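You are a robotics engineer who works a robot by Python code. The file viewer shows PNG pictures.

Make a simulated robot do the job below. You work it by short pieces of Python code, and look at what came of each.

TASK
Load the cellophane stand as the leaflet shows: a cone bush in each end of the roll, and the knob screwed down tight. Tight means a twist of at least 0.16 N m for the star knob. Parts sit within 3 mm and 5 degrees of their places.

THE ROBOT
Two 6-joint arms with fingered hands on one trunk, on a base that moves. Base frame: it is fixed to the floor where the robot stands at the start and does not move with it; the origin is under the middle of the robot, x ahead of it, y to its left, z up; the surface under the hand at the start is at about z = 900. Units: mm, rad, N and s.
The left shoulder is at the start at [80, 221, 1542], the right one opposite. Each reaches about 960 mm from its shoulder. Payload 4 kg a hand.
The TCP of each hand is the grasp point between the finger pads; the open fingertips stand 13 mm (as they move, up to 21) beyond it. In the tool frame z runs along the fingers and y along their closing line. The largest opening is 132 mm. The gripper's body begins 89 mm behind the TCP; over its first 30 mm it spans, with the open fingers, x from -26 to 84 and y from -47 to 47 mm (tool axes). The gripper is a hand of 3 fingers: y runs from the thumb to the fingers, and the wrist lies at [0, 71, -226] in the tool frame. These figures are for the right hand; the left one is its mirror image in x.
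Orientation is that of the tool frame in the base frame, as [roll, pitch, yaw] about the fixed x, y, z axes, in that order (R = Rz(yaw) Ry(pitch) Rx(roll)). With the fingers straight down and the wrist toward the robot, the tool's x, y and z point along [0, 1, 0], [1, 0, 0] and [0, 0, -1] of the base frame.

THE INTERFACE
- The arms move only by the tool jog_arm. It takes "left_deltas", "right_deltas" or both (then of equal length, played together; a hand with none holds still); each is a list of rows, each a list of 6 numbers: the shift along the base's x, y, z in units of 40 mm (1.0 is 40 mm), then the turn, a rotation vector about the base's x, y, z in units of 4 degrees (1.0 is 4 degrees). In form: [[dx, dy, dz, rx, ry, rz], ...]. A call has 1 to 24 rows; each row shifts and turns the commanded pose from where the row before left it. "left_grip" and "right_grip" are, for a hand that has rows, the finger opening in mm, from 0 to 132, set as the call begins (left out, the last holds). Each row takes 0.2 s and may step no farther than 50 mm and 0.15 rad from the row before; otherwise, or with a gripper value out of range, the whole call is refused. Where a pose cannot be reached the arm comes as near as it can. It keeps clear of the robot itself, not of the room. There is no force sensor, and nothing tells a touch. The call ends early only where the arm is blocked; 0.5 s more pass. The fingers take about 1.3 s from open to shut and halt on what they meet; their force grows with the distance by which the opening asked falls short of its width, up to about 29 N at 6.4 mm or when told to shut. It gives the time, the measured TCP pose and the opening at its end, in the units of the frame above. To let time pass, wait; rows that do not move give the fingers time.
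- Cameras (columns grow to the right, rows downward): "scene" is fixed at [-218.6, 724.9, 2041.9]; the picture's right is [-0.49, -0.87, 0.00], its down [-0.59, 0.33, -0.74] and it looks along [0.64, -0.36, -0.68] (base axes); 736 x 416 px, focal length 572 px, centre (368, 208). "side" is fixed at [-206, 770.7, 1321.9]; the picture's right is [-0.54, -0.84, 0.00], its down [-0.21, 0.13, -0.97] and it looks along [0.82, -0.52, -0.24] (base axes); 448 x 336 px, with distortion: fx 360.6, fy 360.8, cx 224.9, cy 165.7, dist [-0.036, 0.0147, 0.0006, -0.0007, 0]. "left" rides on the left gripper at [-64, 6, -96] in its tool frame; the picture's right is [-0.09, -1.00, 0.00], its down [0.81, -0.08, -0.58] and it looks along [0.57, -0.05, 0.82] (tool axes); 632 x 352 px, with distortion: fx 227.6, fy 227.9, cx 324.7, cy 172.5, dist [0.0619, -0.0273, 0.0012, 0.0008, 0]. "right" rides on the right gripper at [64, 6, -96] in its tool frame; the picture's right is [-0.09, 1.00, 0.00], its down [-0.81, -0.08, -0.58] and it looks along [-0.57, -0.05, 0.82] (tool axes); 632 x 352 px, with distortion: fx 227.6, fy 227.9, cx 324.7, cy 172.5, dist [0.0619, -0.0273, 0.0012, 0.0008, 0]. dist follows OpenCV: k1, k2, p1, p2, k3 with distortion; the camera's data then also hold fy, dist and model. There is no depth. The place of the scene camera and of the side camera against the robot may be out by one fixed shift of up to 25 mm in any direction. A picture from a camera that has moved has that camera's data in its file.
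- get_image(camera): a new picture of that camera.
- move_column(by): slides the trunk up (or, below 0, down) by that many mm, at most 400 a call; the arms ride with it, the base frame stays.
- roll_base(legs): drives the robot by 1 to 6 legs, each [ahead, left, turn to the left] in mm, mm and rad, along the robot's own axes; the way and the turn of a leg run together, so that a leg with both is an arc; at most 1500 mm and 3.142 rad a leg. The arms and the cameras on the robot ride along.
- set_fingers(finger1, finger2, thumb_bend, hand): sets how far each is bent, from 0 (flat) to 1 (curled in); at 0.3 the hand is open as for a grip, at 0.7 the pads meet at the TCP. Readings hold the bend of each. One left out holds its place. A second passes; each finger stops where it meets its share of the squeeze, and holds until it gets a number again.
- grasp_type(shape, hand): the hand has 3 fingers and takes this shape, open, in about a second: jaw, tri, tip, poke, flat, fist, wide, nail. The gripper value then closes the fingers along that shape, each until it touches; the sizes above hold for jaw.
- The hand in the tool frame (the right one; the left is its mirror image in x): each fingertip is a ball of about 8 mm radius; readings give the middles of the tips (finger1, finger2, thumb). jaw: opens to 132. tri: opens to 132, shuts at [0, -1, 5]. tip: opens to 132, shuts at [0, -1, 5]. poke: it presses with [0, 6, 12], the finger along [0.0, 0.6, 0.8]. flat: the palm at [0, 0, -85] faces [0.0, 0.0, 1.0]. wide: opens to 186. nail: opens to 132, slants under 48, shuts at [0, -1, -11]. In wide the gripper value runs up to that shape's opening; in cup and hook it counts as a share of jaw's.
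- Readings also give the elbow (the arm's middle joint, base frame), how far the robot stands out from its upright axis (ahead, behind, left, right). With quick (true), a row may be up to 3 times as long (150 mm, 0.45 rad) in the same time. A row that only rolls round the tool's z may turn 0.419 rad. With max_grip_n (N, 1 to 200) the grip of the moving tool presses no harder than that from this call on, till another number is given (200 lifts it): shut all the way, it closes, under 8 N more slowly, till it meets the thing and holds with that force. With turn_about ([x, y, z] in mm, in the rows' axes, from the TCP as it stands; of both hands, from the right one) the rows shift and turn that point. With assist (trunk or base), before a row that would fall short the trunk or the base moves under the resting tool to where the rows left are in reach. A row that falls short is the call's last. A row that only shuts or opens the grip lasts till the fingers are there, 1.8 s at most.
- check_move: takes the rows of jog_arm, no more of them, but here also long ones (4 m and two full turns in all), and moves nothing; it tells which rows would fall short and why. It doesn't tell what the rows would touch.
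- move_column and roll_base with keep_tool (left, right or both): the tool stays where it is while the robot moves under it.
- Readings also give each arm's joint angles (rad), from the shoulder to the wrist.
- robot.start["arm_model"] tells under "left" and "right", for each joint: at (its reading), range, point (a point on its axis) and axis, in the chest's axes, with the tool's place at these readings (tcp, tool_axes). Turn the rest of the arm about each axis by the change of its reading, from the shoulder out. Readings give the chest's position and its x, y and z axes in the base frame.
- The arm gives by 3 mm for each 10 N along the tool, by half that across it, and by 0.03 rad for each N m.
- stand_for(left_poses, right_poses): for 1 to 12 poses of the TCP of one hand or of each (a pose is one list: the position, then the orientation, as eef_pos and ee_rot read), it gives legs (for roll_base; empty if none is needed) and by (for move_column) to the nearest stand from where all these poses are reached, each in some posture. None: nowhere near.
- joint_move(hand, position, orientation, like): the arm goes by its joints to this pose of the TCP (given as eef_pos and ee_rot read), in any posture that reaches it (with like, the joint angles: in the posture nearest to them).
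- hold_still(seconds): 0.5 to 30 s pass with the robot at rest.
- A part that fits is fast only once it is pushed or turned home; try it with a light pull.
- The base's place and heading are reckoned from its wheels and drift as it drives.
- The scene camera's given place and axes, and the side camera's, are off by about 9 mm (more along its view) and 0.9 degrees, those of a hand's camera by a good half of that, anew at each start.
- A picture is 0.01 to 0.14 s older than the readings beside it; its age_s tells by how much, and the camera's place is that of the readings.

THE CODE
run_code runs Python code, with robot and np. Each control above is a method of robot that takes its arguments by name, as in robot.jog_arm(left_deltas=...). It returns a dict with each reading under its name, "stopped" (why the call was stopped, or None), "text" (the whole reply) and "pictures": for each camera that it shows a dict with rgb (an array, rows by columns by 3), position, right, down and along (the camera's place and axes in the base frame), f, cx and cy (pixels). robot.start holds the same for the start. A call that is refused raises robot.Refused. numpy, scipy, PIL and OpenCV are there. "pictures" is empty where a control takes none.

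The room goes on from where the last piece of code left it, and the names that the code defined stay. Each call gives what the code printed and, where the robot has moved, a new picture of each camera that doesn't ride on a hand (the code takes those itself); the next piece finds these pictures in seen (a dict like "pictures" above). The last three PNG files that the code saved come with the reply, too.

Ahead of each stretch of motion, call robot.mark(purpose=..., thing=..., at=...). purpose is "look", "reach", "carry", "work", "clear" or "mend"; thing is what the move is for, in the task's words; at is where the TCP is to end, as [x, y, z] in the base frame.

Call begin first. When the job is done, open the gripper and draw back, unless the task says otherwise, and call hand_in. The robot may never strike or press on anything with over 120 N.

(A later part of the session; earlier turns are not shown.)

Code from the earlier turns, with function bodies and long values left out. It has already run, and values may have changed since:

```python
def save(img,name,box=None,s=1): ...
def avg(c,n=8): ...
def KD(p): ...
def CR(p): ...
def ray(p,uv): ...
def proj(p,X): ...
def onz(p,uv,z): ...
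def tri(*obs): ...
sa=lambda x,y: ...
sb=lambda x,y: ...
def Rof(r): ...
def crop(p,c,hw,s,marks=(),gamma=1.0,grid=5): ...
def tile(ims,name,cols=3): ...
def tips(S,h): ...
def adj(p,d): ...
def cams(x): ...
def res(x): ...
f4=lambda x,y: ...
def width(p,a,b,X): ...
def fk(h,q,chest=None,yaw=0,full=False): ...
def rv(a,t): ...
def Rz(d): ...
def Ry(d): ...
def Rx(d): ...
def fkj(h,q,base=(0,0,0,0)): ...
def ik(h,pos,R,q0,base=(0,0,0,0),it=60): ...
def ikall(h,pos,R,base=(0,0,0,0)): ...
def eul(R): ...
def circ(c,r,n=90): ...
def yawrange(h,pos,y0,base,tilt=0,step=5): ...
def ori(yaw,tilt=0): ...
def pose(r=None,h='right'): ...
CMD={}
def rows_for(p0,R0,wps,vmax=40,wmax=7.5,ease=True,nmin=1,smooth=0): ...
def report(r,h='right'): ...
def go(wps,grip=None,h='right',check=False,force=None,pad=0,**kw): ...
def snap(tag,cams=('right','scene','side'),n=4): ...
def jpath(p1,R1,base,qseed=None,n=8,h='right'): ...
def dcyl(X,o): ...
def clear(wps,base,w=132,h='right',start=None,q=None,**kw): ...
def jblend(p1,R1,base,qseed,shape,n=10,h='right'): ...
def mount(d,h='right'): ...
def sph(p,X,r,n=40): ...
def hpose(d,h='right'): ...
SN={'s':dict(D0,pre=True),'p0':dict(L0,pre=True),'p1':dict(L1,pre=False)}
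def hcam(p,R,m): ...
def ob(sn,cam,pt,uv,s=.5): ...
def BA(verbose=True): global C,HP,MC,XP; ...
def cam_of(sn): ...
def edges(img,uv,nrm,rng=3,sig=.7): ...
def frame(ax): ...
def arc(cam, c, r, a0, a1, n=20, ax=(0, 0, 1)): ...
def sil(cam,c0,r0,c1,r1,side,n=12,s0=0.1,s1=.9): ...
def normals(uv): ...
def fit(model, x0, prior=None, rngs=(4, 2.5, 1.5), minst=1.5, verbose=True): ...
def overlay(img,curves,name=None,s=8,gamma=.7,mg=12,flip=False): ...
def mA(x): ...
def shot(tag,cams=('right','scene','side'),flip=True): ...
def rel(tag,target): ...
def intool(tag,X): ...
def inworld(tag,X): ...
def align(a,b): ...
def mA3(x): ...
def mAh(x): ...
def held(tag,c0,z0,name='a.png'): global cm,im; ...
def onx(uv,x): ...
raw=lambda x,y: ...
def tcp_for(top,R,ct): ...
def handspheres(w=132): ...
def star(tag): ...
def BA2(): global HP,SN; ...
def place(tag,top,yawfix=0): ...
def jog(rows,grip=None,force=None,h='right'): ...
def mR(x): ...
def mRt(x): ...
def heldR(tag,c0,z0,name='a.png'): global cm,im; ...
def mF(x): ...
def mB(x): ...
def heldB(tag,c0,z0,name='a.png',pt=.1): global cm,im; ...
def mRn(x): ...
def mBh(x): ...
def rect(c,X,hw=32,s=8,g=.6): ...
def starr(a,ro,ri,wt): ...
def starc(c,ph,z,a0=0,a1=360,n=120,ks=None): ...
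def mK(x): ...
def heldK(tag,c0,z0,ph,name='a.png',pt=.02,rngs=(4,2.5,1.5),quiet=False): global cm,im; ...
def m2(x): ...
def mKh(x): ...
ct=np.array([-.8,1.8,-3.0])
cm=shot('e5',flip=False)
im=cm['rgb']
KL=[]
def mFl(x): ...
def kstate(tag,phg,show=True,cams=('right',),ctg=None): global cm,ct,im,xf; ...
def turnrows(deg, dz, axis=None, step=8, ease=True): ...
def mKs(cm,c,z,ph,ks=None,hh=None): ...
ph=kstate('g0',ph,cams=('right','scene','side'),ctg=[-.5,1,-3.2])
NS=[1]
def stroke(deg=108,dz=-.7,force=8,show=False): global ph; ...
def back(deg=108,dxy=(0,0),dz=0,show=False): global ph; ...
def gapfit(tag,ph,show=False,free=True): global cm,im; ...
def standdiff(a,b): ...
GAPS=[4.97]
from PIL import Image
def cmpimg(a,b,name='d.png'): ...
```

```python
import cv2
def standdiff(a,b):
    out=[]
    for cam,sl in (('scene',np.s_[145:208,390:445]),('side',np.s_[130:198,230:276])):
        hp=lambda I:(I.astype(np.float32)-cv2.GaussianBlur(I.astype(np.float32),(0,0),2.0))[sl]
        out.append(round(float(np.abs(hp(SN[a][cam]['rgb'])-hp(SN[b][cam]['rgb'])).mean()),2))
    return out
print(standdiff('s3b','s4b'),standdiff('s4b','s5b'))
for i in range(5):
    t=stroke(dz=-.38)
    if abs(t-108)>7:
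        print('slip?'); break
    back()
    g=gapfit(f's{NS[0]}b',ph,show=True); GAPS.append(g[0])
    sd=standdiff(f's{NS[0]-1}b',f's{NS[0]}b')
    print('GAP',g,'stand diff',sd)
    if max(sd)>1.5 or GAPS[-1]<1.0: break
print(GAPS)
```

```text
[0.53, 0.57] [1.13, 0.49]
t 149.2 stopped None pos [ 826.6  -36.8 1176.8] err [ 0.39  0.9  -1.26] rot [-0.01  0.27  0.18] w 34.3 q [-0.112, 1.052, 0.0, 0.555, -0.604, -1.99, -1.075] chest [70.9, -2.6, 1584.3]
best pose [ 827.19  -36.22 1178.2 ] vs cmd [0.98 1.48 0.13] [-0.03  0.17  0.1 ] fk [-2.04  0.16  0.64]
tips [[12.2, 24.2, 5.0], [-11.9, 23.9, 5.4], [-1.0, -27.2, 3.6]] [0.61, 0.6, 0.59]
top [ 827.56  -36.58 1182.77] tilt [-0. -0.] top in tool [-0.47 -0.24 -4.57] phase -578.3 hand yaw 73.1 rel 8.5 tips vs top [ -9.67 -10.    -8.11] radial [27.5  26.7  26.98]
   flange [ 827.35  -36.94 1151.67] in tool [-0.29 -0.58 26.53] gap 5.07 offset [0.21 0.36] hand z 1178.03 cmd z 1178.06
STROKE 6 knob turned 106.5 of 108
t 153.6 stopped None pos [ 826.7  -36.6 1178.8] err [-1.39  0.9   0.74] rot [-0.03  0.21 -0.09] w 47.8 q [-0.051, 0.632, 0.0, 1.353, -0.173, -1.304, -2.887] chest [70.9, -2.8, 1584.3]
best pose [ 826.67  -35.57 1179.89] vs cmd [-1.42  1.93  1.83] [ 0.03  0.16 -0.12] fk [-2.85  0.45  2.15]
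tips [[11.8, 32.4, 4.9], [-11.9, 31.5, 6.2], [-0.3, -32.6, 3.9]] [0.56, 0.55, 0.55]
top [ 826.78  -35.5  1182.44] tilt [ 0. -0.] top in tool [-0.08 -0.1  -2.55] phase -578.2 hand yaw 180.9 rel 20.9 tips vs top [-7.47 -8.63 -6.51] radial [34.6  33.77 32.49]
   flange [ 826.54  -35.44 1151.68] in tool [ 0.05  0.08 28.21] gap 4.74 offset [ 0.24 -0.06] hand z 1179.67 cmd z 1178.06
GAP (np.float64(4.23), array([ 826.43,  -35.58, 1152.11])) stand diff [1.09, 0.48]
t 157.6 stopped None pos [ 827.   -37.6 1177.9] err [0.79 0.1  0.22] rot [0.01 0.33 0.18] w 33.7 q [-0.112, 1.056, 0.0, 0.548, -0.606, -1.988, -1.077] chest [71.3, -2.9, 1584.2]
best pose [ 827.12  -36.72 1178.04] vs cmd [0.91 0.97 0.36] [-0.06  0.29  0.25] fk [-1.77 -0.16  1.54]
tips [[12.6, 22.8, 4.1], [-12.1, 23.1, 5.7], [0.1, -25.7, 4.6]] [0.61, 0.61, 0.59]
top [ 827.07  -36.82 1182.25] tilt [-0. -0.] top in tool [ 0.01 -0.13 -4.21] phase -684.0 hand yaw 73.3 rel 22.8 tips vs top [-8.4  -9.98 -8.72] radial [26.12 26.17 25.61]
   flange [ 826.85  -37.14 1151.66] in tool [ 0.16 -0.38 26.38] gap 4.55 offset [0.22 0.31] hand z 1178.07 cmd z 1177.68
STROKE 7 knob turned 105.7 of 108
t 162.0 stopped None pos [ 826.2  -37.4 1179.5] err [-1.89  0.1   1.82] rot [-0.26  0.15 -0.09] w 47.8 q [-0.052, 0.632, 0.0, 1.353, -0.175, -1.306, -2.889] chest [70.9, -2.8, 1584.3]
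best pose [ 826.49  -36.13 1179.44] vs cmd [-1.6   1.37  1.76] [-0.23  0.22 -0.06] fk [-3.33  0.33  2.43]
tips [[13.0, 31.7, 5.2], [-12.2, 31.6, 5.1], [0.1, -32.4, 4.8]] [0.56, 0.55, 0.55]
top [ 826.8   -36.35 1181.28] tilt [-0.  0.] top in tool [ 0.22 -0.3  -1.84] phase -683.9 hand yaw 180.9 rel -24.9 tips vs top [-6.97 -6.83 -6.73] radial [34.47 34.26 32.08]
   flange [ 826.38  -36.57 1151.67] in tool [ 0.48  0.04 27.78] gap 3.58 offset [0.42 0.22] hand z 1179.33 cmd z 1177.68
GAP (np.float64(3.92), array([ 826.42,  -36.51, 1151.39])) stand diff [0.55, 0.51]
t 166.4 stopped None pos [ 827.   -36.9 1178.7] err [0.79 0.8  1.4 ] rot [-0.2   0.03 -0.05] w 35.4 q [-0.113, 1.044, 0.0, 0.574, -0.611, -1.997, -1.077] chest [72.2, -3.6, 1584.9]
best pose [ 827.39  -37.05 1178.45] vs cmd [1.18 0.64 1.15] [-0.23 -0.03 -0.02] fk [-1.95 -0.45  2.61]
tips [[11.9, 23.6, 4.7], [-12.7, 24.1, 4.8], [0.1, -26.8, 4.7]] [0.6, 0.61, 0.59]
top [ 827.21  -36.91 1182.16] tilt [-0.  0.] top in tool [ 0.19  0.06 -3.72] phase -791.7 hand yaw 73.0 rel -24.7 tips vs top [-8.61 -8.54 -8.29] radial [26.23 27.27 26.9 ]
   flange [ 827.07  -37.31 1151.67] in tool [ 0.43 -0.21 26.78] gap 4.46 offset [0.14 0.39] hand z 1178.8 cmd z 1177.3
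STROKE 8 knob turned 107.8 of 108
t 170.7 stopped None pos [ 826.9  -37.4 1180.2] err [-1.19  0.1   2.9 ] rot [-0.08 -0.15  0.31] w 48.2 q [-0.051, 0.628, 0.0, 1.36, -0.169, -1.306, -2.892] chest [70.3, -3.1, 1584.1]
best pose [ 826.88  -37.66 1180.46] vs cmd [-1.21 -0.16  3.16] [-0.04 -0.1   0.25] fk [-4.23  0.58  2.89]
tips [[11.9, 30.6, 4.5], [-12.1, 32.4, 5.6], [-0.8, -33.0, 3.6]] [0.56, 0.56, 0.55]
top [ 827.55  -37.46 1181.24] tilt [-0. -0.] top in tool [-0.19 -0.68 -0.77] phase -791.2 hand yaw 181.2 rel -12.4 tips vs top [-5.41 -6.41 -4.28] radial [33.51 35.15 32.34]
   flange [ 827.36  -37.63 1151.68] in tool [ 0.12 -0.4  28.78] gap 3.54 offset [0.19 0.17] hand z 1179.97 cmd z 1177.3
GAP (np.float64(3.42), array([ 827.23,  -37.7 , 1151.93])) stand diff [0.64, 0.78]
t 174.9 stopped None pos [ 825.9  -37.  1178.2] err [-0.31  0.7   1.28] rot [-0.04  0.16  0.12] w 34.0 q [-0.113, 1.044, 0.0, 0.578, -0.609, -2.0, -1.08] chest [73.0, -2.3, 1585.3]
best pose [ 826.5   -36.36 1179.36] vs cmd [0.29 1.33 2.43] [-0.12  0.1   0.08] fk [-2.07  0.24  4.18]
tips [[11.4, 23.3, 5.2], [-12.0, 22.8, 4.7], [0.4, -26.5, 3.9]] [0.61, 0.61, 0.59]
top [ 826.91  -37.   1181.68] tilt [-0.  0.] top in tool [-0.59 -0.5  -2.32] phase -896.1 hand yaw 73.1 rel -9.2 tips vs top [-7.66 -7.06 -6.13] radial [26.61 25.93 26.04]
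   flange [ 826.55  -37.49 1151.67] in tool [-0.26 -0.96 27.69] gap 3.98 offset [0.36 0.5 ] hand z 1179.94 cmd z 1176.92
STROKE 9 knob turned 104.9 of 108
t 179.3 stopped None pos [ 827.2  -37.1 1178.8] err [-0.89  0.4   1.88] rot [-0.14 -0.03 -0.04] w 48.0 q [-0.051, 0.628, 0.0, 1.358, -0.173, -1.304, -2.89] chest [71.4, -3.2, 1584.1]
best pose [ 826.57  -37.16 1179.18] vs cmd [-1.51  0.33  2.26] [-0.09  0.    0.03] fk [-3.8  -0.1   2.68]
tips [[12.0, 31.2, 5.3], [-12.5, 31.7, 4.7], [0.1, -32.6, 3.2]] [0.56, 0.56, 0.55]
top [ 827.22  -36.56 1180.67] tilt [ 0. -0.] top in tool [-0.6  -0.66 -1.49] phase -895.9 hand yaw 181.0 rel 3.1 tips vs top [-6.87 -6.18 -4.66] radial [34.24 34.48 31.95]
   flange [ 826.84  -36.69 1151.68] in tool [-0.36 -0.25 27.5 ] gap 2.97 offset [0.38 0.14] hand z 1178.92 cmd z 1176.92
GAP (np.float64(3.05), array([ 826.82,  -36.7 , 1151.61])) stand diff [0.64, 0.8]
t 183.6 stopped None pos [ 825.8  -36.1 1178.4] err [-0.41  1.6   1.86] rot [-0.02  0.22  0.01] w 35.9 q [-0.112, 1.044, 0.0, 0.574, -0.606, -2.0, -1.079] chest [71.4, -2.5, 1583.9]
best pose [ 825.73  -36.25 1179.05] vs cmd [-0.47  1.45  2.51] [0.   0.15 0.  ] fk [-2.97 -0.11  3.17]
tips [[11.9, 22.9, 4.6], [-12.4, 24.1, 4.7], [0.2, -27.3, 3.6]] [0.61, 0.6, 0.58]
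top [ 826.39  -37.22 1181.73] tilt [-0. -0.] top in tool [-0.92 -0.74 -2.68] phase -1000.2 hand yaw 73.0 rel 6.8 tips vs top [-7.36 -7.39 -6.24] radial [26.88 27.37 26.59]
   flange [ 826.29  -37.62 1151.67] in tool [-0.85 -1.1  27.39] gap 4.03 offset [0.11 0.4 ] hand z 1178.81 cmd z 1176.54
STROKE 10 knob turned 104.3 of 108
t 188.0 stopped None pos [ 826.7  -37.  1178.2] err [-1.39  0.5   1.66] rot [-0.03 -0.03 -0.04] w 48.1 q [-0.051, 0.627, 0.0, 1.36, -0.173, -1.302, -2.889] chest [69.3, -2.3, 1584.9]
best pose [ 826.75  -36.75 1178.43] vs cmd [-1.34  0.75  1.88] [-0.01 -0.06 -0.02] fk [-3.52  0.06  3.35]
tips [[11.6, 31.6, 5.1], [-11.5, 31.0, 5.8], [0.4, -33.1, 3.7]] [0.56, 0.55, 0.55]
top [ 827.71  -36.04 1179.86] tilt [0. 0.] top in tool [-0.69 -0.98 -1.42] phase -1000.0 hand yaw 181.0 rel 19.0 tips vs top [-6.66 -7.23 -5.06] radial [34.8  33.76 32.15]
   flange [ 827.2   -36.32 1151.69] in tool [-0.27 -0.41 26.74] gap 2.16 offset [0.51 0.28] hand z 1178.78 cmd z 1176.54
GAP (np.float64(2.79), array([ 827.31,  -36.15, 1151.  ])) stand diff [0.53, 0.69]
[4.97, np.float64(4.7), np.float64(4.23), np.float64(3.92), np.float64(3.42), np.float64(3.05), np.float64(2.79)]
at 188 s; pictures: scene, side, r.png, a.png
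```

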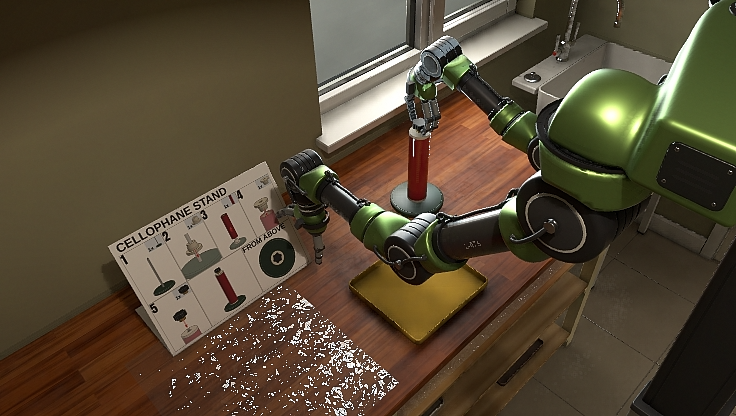

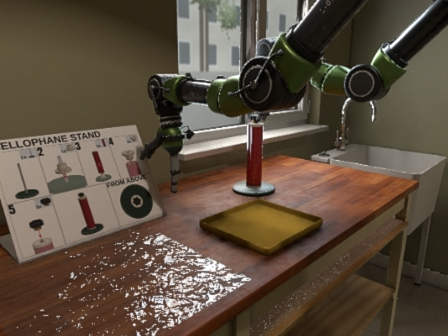

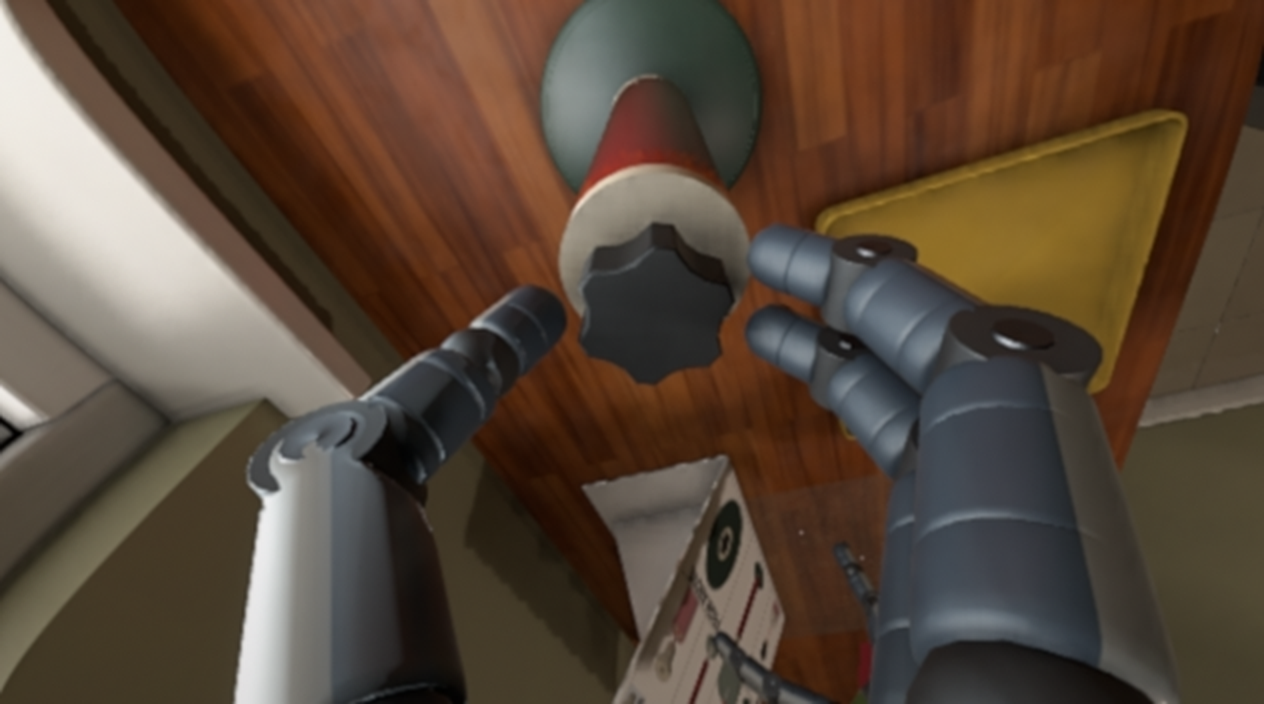

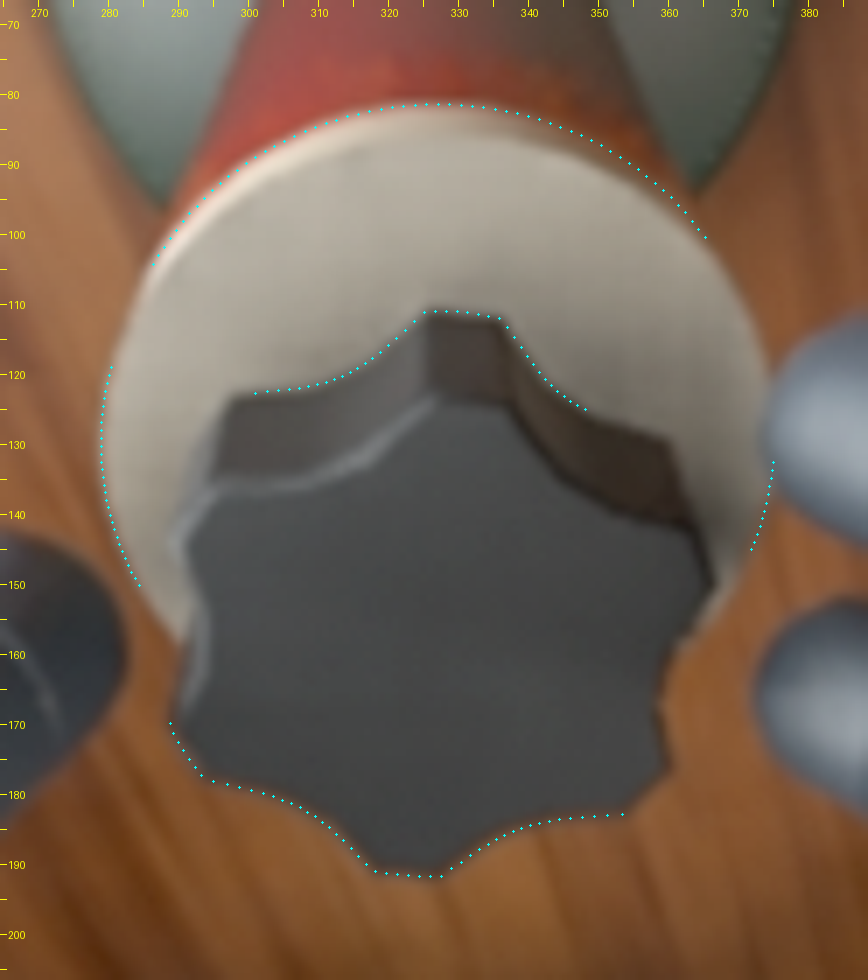

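```python
robot.mark(purpose='work',thing='star knob',at=[827.5,-37.3,1175.5])
for i in range(4):
    t=stroke(dz=-.38)
    if abs(t-108)>7:
        print('slip?'); break
    dzc=float(np.clip(-(ct[2]+4.6),-2.0,0.0))
    back(dz=dzc)
    g=gapfit(f's{NS[0]}b',ph,show=True); GAPS.append(float(g[0]))
    sd=standdiff(f's{NS[0]-1}b',f's{NS[0]}b')
    print('GAP',g,'stand diff',sd,'dz',dzc)
    if max(sd)>1.5 or GAPS[-1]<1.0: break
print(GAPS)
```

```text
t 193.4 stopped None pos [ 826.6  -36.5 1178.7] err [0.39 1.2  2.54] rot [-0.1   0.18  0.12] w 32.0 q [-0.113, 1.037, 0.0, 0.59, -0.609, -2.007, -1.086] chest [72.4, -1.5, 1584.9]
best pose [ 826.57  -36.35 1179.25] vs cmd [0.36 1.35 3.09] [-0.1   0.19  0.08] fk [-3.98  0.13  4.27]
tips [[12.2, 22.7, 5.1], [-12.1, 22.9, 5.3], [-0.1, -27.1, 3.4]] [0.61, 0.6, 0.59]
top [ 827.03  -37.02 1181.26] tilt [-0. -0.] top in tool [-0.64 -0.52 -2.  ] phase -1106.0 hand yaw 73.1 rel 20.9 tips vs top [-7.22 -7.35 -5.3 ] radial [26.5  26.06 26.61]
   flange [ 826.88  -37.41 1151.67] in tool [-0.53 -0.82 27.58] gap 3.56 offset [0.14 0.39] hand z 1179.51 cmd z 1176.16
STROKE 11 knob turned 106.0 of 108
t 198.6 stopped None pos [ 824.7  -37.6 1177. ] err [-3.39 -0.1   2.84] rot [-0.03  0.03 -0.04] w 48.8 q [-0.049, 0.623, 0.0, 1.358, -0.171, -1.3, -2.887] chest [72.3, -3.1, 1584.9]
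best pose [ 824.77  -37.03 1176.24] vs cmd [-3.32  0.47  2.07] [ 0.01  0.05 -0.12] fk [-4.68 -0.96  2.45]
tips [[11.5, 31.8, 5.0], [-11.8, 32.0, 5.8], [-0.2, -32.2, 4.5]] [0.55, 0.55, 0.55]
top [ 826.65  -35.7  1179.85] tilt [0. 0.] top in tool [-1.32 -1.9  -3.61] phase -1106.2 hand yaw 180.9 rel -27.1 tips vs top [-8.69 -9.36 -8.11] radial [36.04 35.5  30.32]
   flange [ 826.08  -35.91 1151.68] in tool [-0.96 -1.33 24.56] gap 2.15 offset [0.56 0.21] hand z 1176.23 cmd z 1174.16
GAP (np.float64(2.38), array([ 826.19,  -35.85, 1151.48])) stand diff [0.59, 0.65] dz -2.0
t 202.8 stopped None pos [ 825.1  -36.1 1176.3] err [-1.11  1.6   2.52] rot [-0.16 -0.22  0.12] w 35.0 q [-0.113, 1.035, 0.0, 0.586, -0.609, -1.998, -1.079] chest [72.6, -1.9, 1584.6]
best pose [ 825.98  -35.85 1176.96] vs cmd [-0.23  1.85  3.18] [-0.18 -0.17  0.11] fk [-3.12 -0.25  3.87]
tips [[12.1, 22.3, 4.8], [-12.1, 23.0, 5.4], [-0.1, -27.8, 3.6]] [0.61, 0.61, 0.58]
top [ 826.51  -37.17 1181.24] tilt [-0. -0.] top in tool [-0.93 -1.12 -4.27] phase -1212.2 hand yaw 73.1 rel -25.3 tips vs top [-9.26 -9.64 -7.79] radial [26.74 26.59 26.71]
   flange [ 826.5   -37.66 1151.68] in tool [-0.79 -1.5  25.29] gap 3.54 offset [0.01 0.49] hand z 1176.96 cmd z 1173.78
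STROKE 12 knob turned 105.9 of 108
t 207.2 stopped None pos [ 824.9  -37.9 1177. ] err [-3.19 -0.4   3.55] rot [-0.15  0.09 -0.09] w 48.3 q [-0.051, 0.623, 0.0, 1.358, -0.173, -1.3, -2.887] chest [69.8, -2.8, 1583.9]
best pose [ 825.12  -37.32 1177.06] vs cmd [-2.96  0.18  3.61] [-0.03  0.1  -0.11] fk [-4.88 -0.16  3.2 ]
tips [[12.1, 32.4, 4.1], [-11.9, 32.3, 4.9], [-0.3, -33.4, 3.5]] [0.55, 0.55, 0.55]
top [ 826.52  -36.31 1179.96] tilt [-0. -0.] top in tool [-1.   -1.41 -2.9 ] phase -1211.7 hand yaw 180.9 rel -12.6 tips vs top [-7.04 -7.72 -6.42] radial [36.25 35.45 31.99]
   flange [ 826.31  -36.42 1151.69] in tool [-0.75 -1.22 25.37] gap 2.26 offset [0.21 0.11] hand z 1176.45 cmd z 1173.45
GAP (np.float64(1.86), array([ 826.19,  -36.54, 1152.21])) stand diff [0.67, 0.75] dz -0.3342520667874691
t 211.7 stopped None pos [ 825.5  -36.2 1175.3] err [-0.71  1.5   2.23] rot [-0.12  0.31 -0.17] w 33.4 q [-0.113, 1.045, 0.0, 0.564, -0.604, -1.995, -1.072] chest [71.3, -1.6, 1585.1]
best pose [ 826.09  -36.19 1176.19] vs cmd [-0.12  1.5   3.12] [-0.13  0.23 -0.16] fk [-3.56  0.28  4.  ]
tips [[11.9, 21.9, 4.8], [-11.9, 22.8, 6.0], [0.0, -27.1, 3.5]] [0.62, 0.61, 0.58]
top [ 826.96  -37.35 1180.15] tilt [-0.  0.] top in tool [-1.19 -0.87 -3.95] phase -1316.4 hand yaw 72.8 rel -9.2 tips vs top [ -8.88 -10.03  -7.34] radial [26.22 25.95 26.29]
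   flange [ 826.61  -37.93 1151.67] in tool [-0.95 -1.4  24.53] gap 2.45 offset [0.35 0.58] hand z 1176.42 cmd z 1173.07
STROKE 13 knob turned 104.6 of 108
t 216.1 stopped None pos [ 825.9  -37.8 1177.3] err [-2.19 -0.3   4.88] rot [-0.2   0.15 -0.09] w 49.1 q [-0.051, 0.625, 0.0, 1.356, -0.175, -1.3, -2.887] chest [71.6, -2.6, 1585.4]
best pose [ 825.98  -37.14 1177.27] vs cmd [-2.1   0.36  4.84] [-0.11  0.06 -0.18] fk [-4.23 -0.45  4.75]
tips [[12.0, 32.0, 4.9], [-11.9, 32.7, 4.9], [0.1, -33.2, 3.9]] [0.55, 0.55, 0.55]
top [ 827.13  -35.97 1179.41] tilt [ 0. -0.] top in tool [-1.16 -1.16 -2.13] phase -1316.1 hand yaw 180.8 rel 3.0 tips vs top [-7.08 -6.99 -6.04] radial [35.67 35.53 32.06]
   flange [ 826.77  -36.05 1151.69] in tool [-0.98 -0.81 25.58] gap 1.71 offset [0.35 0.08] hand z 1177.27 cmd z 1172.42
GAP (np.float64(1.63), array([ 826.76,  -36.06, 1151.68])) stand diff [0.55, 0.65] dz -0.6462063696229396
t 220.4 stopped None pos [ 823.   -35.  1175.9] err [-3.21  2.7   3.86] rot [-0.19  0.27  0.23] w 34.3 q [-0.117, 1.037, 0.0, 0.579, -0.607, -2.0, -1.082] chest [71.6, -3.1, 1584.2]
best pose [ 823.46  -35.24 1176.63] vs cmd [-2.75  2.45  4.59] [-0.15  0.25  0.25] fk [-5.48  2.35  4.73]
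tips [[12.0, 20.6, 4.8], [-12.3, 23.6, 4.8], [0.4, -26.0, 4.5]] [0.62, 0.6, 0.58]
top [ 821.76  -36.3  1184.42] tilt [-0.  0.] top in tool [ 1.3  -1.54 -7.78] phase -1424.2 hand yaw 73.3 rel 2.5 tips vs top [-12.71 -12.67 -12.16] radial [24.52 28.54 24.54]
   flange [ 821.54  -34.78 1151.71] in tool [ 2.02  0.01 24.92] gap 6.72 offset [ 0.22 -1.52] hand z 1176.31 cmd z 1172.04
STROKE 14 knob turned 108.1 of 108
t 224.8 stopped None pos [ 824.4  -36.  1177.2] err [-3.69  1.5   5.16] rot [-0.14 -0.2   0.13] w 48.8 q [-0.052, 0.623, 0.0, 1.361, -0.173, -1.3, -2.889] chest [72.3, -3.7, 1585.0]
best pose [ 824.46  -36.41 1177.59] vs cmd [-3.62  1.09  5.54] [-0.09 -0.13  0.06] fk [-4.69  0.39  5.8 ]
tips [[12.3, 32.2, 5.3], [-12.3, 32.6, 4.7], [-0.3, -32.7, 4.2]] [0.56, 0.55, 0.55]
top [ 824.66  -38.4  1186.1 ] tilt [-0. -0.] top in tool [ 1.96 -0.19 -8.52] phase -1423.8 hand yaw 181.1 rel 15.2 tips vs top [-13.97 -13.27 -12.6 ] radial [33.94 35.73 32.64]
   flange [ 825.84  -36.53 1151.69] in tool [ 0.25 -1.29 25.9 ] gap 8.4 offset [-1.18 -1.86] hand z 1177.57 cmd z 1172.04
GAP (np.float64(6.68), array([ 824.1 ,  -36.88, 1152.48])) stand diff [0.52, 0.59] dz 0.0
[4.97, np.float64(4.7), np.float64(4.23), np.float64(3.92), np.float64(3.42), np.float64(3.05), np.float64(2.79), 2.38, 1.86, 1.63, 6.68]
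at 225 s; pictures: scene, side, r.png, a.png
```

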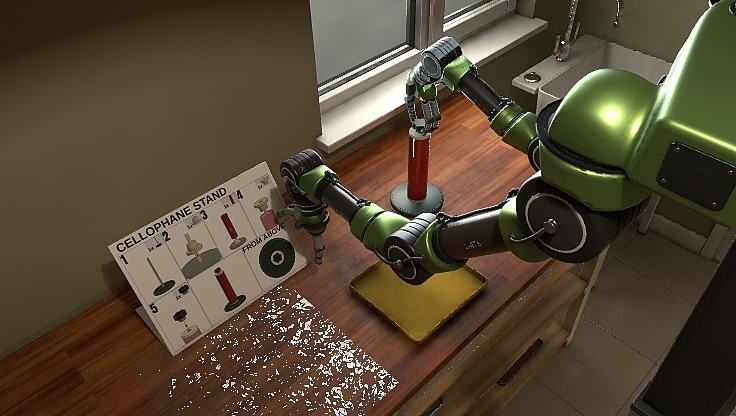

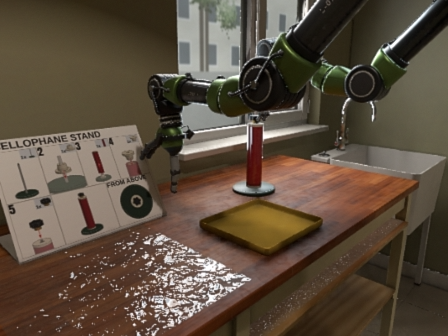

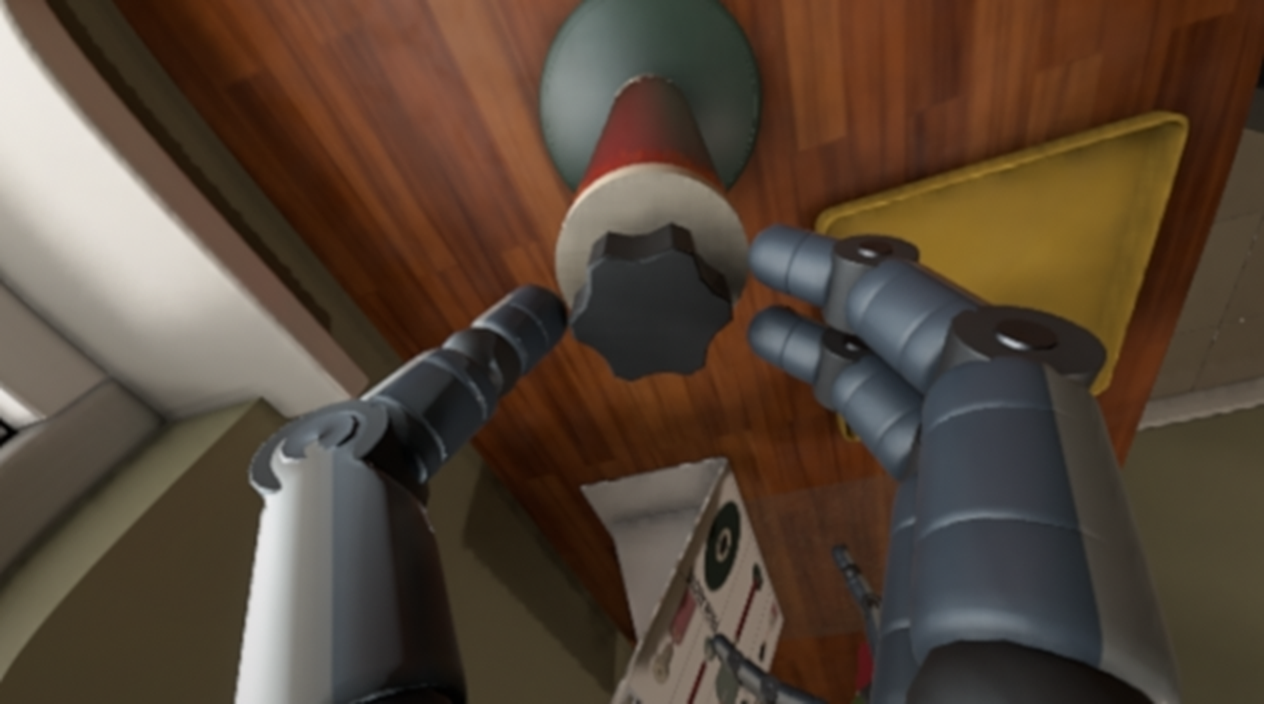

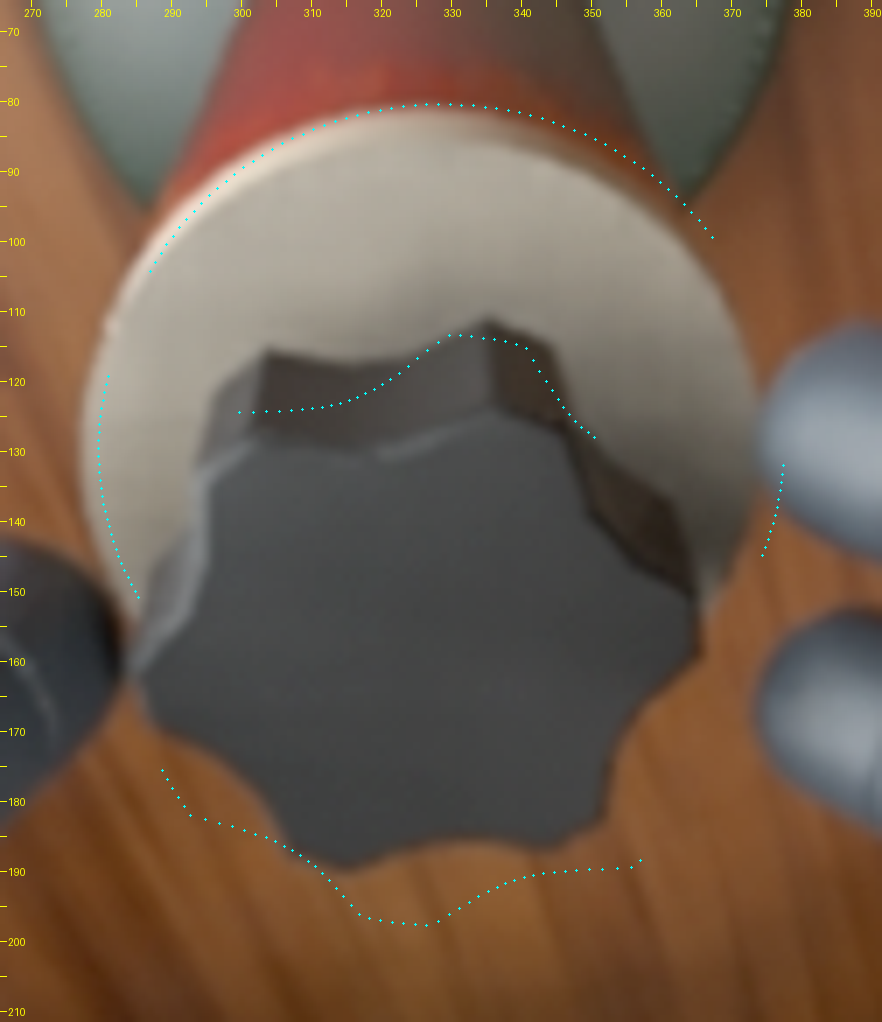

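```python
ph13=-1316.1
for tag in ('s14a','s14b'):
    for g in (-1424+20,-1424+30,-1424+40):
        ct=np.array([-1.1,-1.1,-2.5]); print(tag,'guess',g)
        p_=kstate(tag,g,show=False)
ph=p_
print(gapfit('s14b',ph,show=True))
cmpimg('s13b','s14b')
```

```text
s14a guess -1404
top [ 823.28  -36.18 1181.51] tilt [ 0. -0.] top in tool [-0.11 -0.98 -4.88] phase -1404.1 hand yaw 73.3 rel 22.6 tips vs top [-9.8  -9.77 -9.26] radial [24.69 27.4  25.07]
   flange [ 822.98  -35.22 1151.69] in tool [ 0.52  0.01 24.94] gap 3.81 offset [ 0.3  -0.97] hand z 1176.31 cmd z 1172.04
s14a guess -1394
top [ 823.21  -36.25 1181.53] tilt [ 0. -0.] top in tool [-0.06 -1.06 -4.89] phase -1402.0 hand yaw 73.3 rel 24.8 tips vs top [-9.82 -9.78 -9.27] radial [24.74 27.49 24.99]
   flange [ 822.98  -35.22 1151.69] in tool [ 0.52  0.01 24.94] gap 3.83 offset [ 0.23 -1.03] hand z 1176.31 cmd z 1172.04
s14a guess -1384
top [ 821.24  -34.41 1187.18] tilt [0. 0.] top in tool [  2.35   0.11 -10.55] phase -1385.7 hand yaw 73.3 rel -19.0 tips vs top [-15.47 -15.43 -14.92] radial [22.57 27.64 26.25]
   flange [ 821.82  -33.82 1151.7 ] in tool [ 2.03  1.01 24.92] gap 9.48 offset [-0.59 -0.59] hand z 1176.31 cmd z 1172.04
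s14b guess -1404
top [ 825.42  -33.21 1179.76] tilt [-0. -0.] top in tool [-3.19 -1.03 -2.16] phase -1406.5 hand yaw 181.1 rel -27.6 tips vs top [-7.63 -6.94 -6.26] radial [36.62 34.82 31.82]
   flange [ 825.86  -34.48 1151.83] in tool [-1.8  -1.35 25.77] gap 2.06 offset [-0.44  1.27] hand z 1177.57 cmd z 1172.04
s14b guess -1394
top [ 826.26  -36.38 1179.17] tilt [ 0. -0.] top in tool [-0.   -1.8  -1.58] phase -1375.4 hand yaw 181.1 rel 3.5 tips vs top [-7.04 -6.35 -5.67] radial [36.13 36.52 30.92]
   flange [ 825.84  -36.53 1151.69] in tool [ 0.25 -1.28 25.9 ] gap 1.47 offset [0.42 0.15] hand z 1177.57 cmd z 1172.04
s14b guess -1384
top [ 826.25  -36.39 1179.18] tilt [ 0. -0.] top in tool [ 0.01 -1.79 -1.59] phase -1375.4 hand yaw 181.1 rel 3.5 tips vs top [-7.05 -6.35 -5.68] radial [36.12 36.52 30.93]
   flange [ 825.84  -36.52 1151.69] in tool [ 0.24 -1.28 25.9 ] gap 1.48 offset [0.41 0.14] hand z 1177.57 cmd z 1172.04
(np.float64(1.5), array([ 825.87,  -36.51, 1151.62]))
scene gain 1.001 diff after gain 1.3
side gain 0.996 diff after gain 1.12
at 225 s; pictures: a.png, d.png
```

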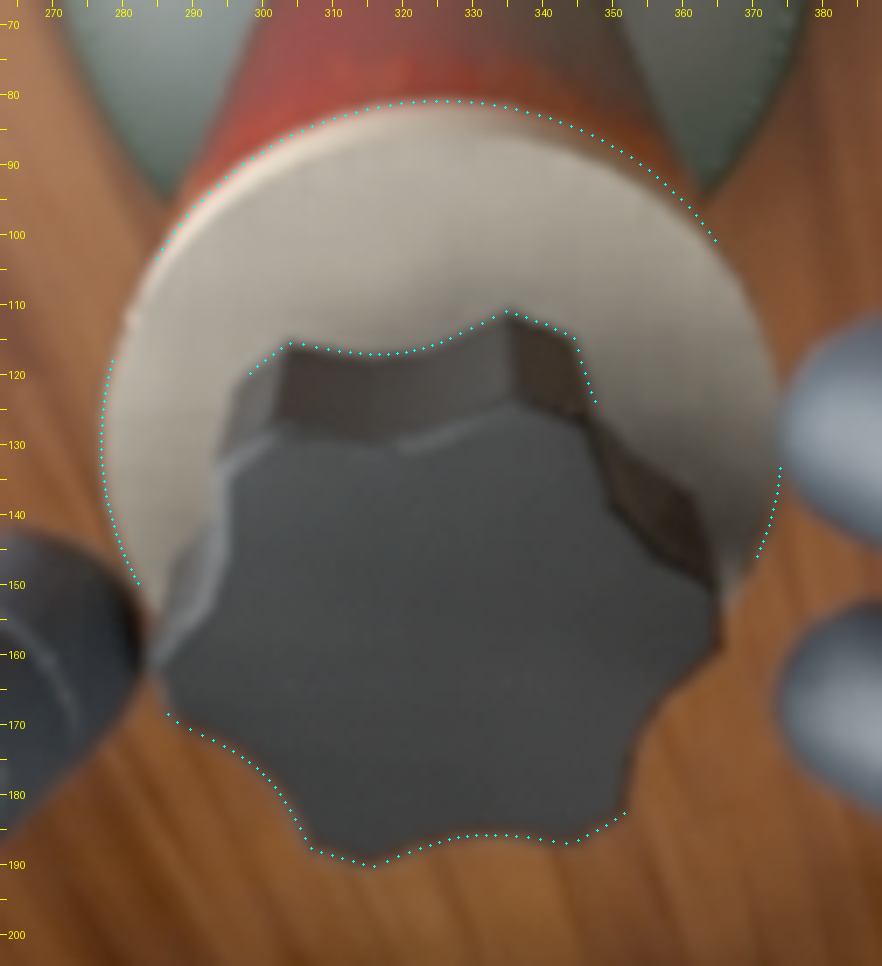

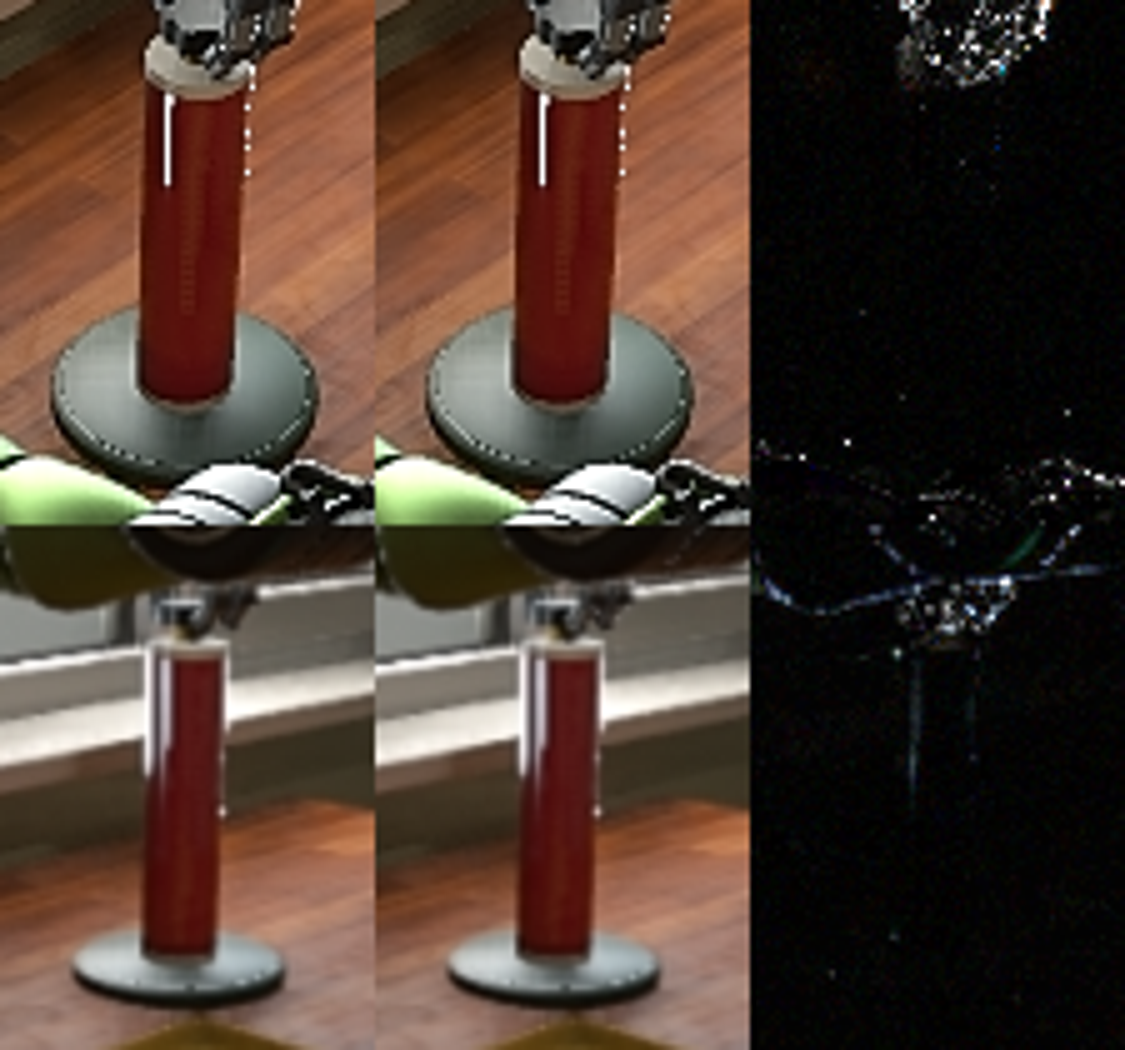

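```python
ct=np.array([-0.1,-1.1,-1.8]); kstate('s14a',-1375.4,show=False)
ct=np.array([0.0,-1.8,-1.6]); ph=kstate('s14b',-1375.4,show=False)
L=robot.get_image(camera='left')['pictures']['left']
Image.fromarray(L['rgb']).resize((1264,704),Image.BICUBIC).save('l.png')
ims=[SN[t]['side']['rgb'][105:140,238:274] for t in ('s2b','s6b','s10b','s13b','s14b')]
im_=np.hstack(ims); Image.fromarray(im_).resize((im_.shape[1]*8,im_.shape[0]*8),Image.BICUBIC).save('d.png')
ims=[SN[t]['right']['rgb'][70:205,262:390] for t in ('s13a','s14a','s13b','s14b')]
im_=np.vstack([np.hstack(ims[:2]),np.hstack(ims[2:])]); Image.fromarray(np.clip(255*(im_/255.)**.7,0,255).astype(np.uint8)).resize((im_.shape[1]*5,im_.shape[0]*5),Image.BICUBIC).save('e.png')
```

```text
top [ 819.82  -35.2  1186.56] tilt [ 0. -0.] top in tool [ 3.48 -1.05 -9.93] phase -1371.7 hand yaw 73.3 rel -5.0 tips vs top [-14.85 -14.81 -14.3 ] radial [23.19 29.23 25.21]
   flange [ 821.14  -34.71 1151.71] in tool [ 2.42 -0.04 24.92] gap 8.86 offset [-1.33 -0.48] hand z 1176.31 cmd z 1172.04
top [ 826.26  -36.39 1179.18] tilt [ 0. -0.] top in tool [ 0.01 -1.8  -1.59] phase -1375.4 hand yaw 181.1 rel 3.6 tips vs top [-7.05 -6.36 -5.68] radial [36.12 36.52 30.92]
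   flange [ 825.83  -36.52 1151.69] in tool [ 0.24 -1.28 25.9 ] gap 1.48 offset [0.42 0.13] hand z 1177.57 cmd z 1172.04
at 225 s; pictures: l.png, d.png, e.png
```

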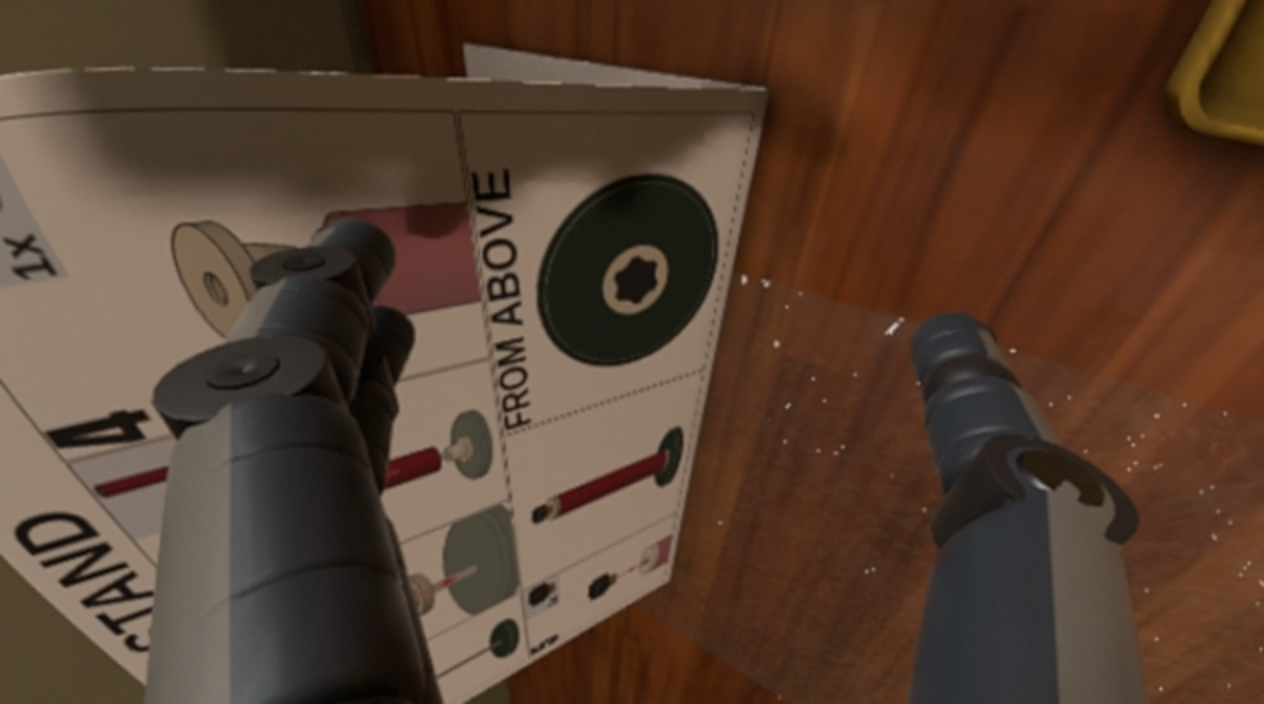

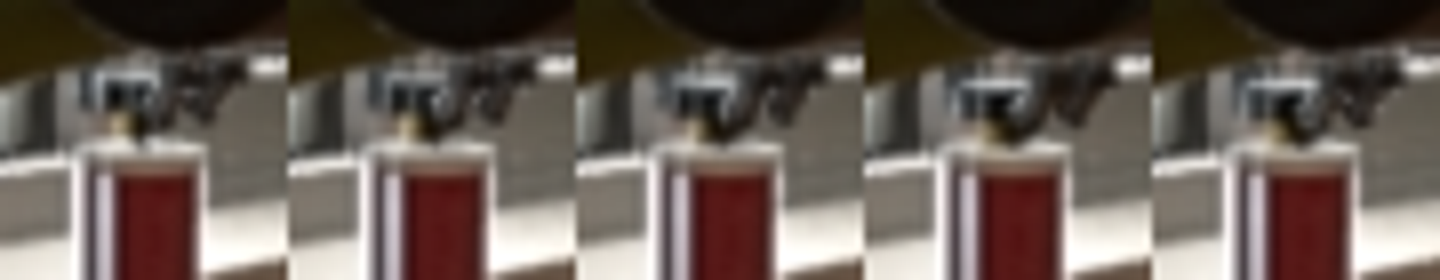

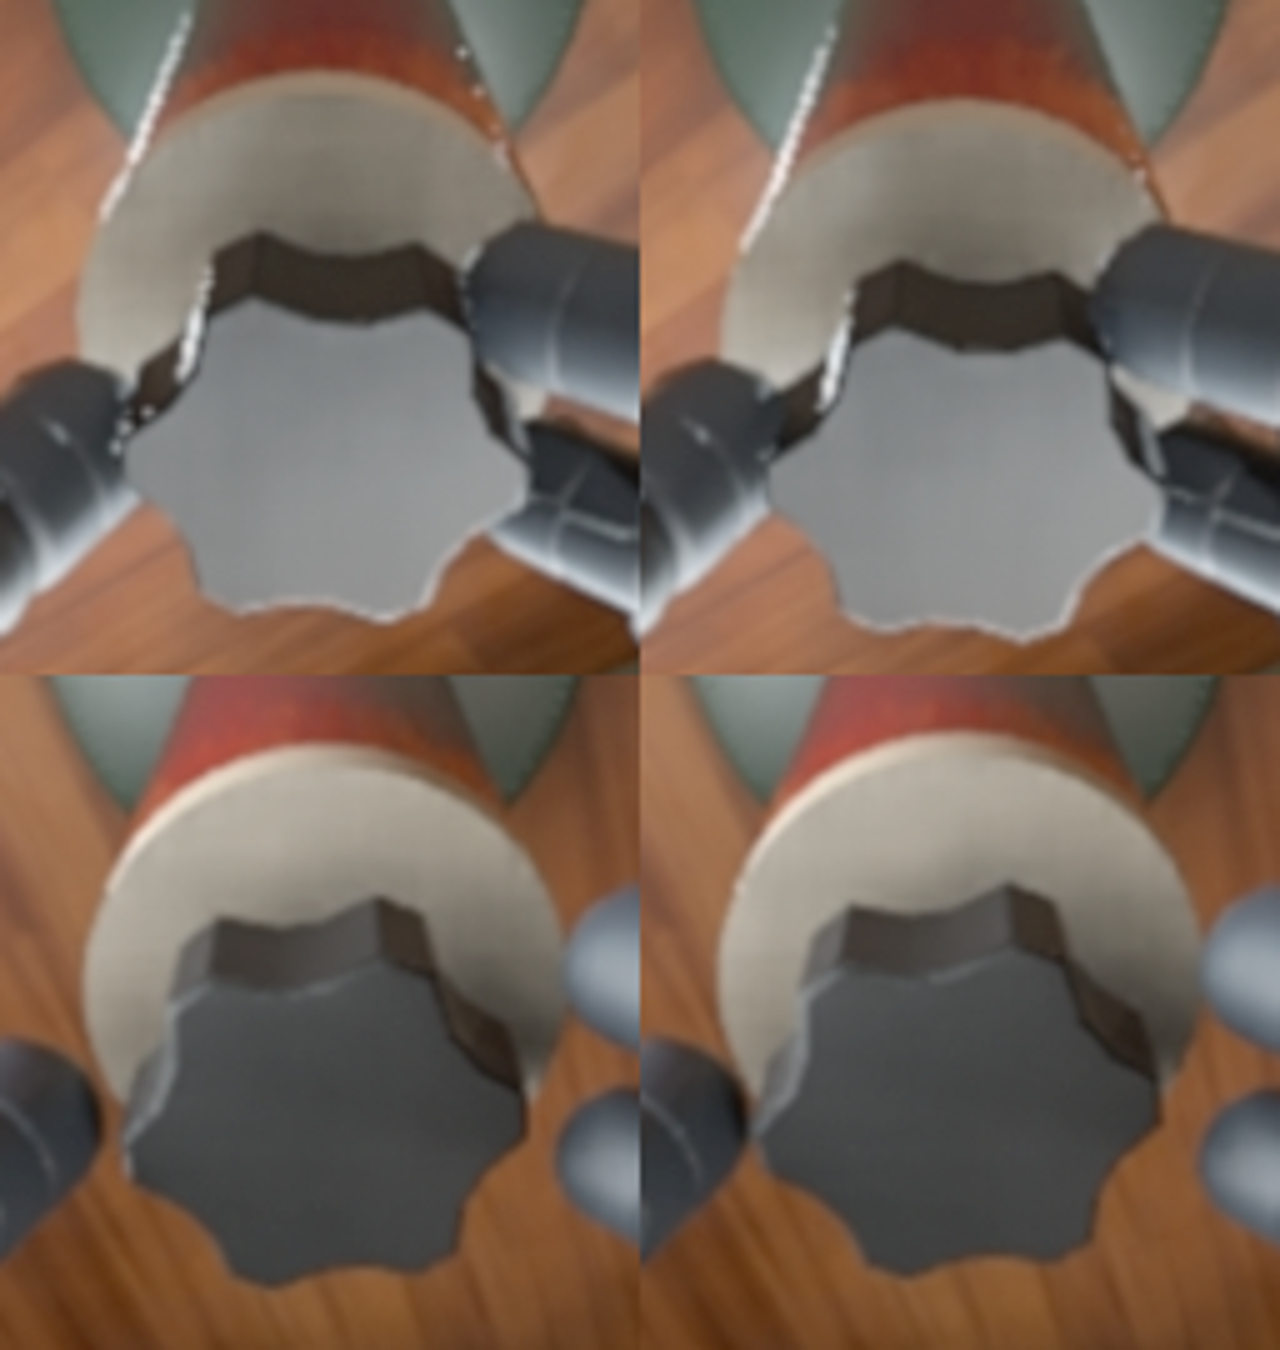

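```python
CMD['right']=(np.array([824.6,-36.6,1177.5]),CMD['right'][1])
robot.mark(purpose='work',thing='star knob',at=[827.1,-37.0,1175.8])
jog([[2.5/40,-.4/40,-1.4/40,0,0,0]])
ph=kstate('t0',ph,show=False,cams=('right','scene','side'),ctg=np.array([-.4,.7,-3.0]))
jog([[0]*6]+turnrows(-14,-.4,step=4),grip=0,force=20)
for g in (ph,ph-12):
    p_=kstate('t1',g,show=True,cams=('right','scene','side'),ctg=np.array([-.4,.5,-3.5]))
cmpimg('t0','t1')
```

```text
t 225.3 stopped None pos [ 826.9  -36.6 1174.5] err [-0.2  0.4 -1.6] rot [-0.14 -0.2   0.02] w 48.8 q [-0.051, 0.628, 0.0, 1.349, -0.173, -1.293, -2.889] chest [72.4, -3.6, 1585.0]
best pose [ 827.09  -36.04 1174.91] vs cmd [-0.01  0.96 -1.19] [-0.06 -0.18 -0.01] fk [-1.5  -0.17  0.69]
tips [[12.3, 32.2, 5.3], [-12.3, 32.6, 4.7], [-0.3, -32.7, 4.2]] [0.56, 0.55, 0.55]
top [ 826.99  -36.14 1177.4 ] tilt [ 0. -0.] top in tool [ 0.09  0.09 -2.5 ] phase -1375.6 hand yaw 181.0 rel 3.4 tips vs top [-7.99 -7.28 -6.56] radial [34.31 34.77 32.82]
   flange [ 826.37  -36.72 1151.66] in tool [ 0.77  0.84 23.24] gap -0.3 offset [0.63 0.58] hand z 1175.43 cmd z 1176.1
t 227.7 stopped None pos [ 828.5  -37.7 1174. ] err [ 1.57 -0.47 -1.7 ] rot [-0.07  0.35  0.79] w 35.3 q [-0.073, 0.646, 0.0, 1.314, -0.328, -1.34, -2.649] chest [72.8, -3.5, 1584.9]
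best pose [ 828.15  -36.86 1174.34] vs cmd [ 1.22  0.37 -1.36] [0.01 0.27 0.75] fk [-1.31 -1.47 -0.39]
tips [[11.8, 24.0, 4.9], [-12.1, 25.1, 4.0], [0.6, -24.7, 2.9]] [0.61, 0.6, 0.59]
top [ 827.25  -35.68 1178.12] tilt [0. 0.] top in tool [-0.98  1.14 -3.77] phase -1380.2 hand yaw 167.8 rel 12.0 tips vs top [-8.65 -7.63 -6.77] radial [26.2  26.45 25.86]
   flange [ 826.5   -36.   1151.64] in tool [-0.38  1.71 22.71] gap 0.42 offset [0.76 0.33] hand z 1174.53 cmd z 1175.7
top [ 827.26  -35.67 1178.1 ] tilt [0. 0.] top in tool [-0.99  1.14 -3.75] phase -1380.2 hand yaw 167.8 rel 12.0 tips vs top [-8.63 -7.61 -6.76] radial [26.21 26.45 25.86]
   flange [ 826.5   -36.   1151.64] in tool [-0.38  1.71 22.71] gap 0.4 offset [0.76 0.33] hand z 1174.53 cmd z 1175.7
scene gain 1.0 diff after gain 4.19
side gain 1.003 diff after gain 2.09
at 228 s; pictures: scene, side, r.png, a.png, d.png
```

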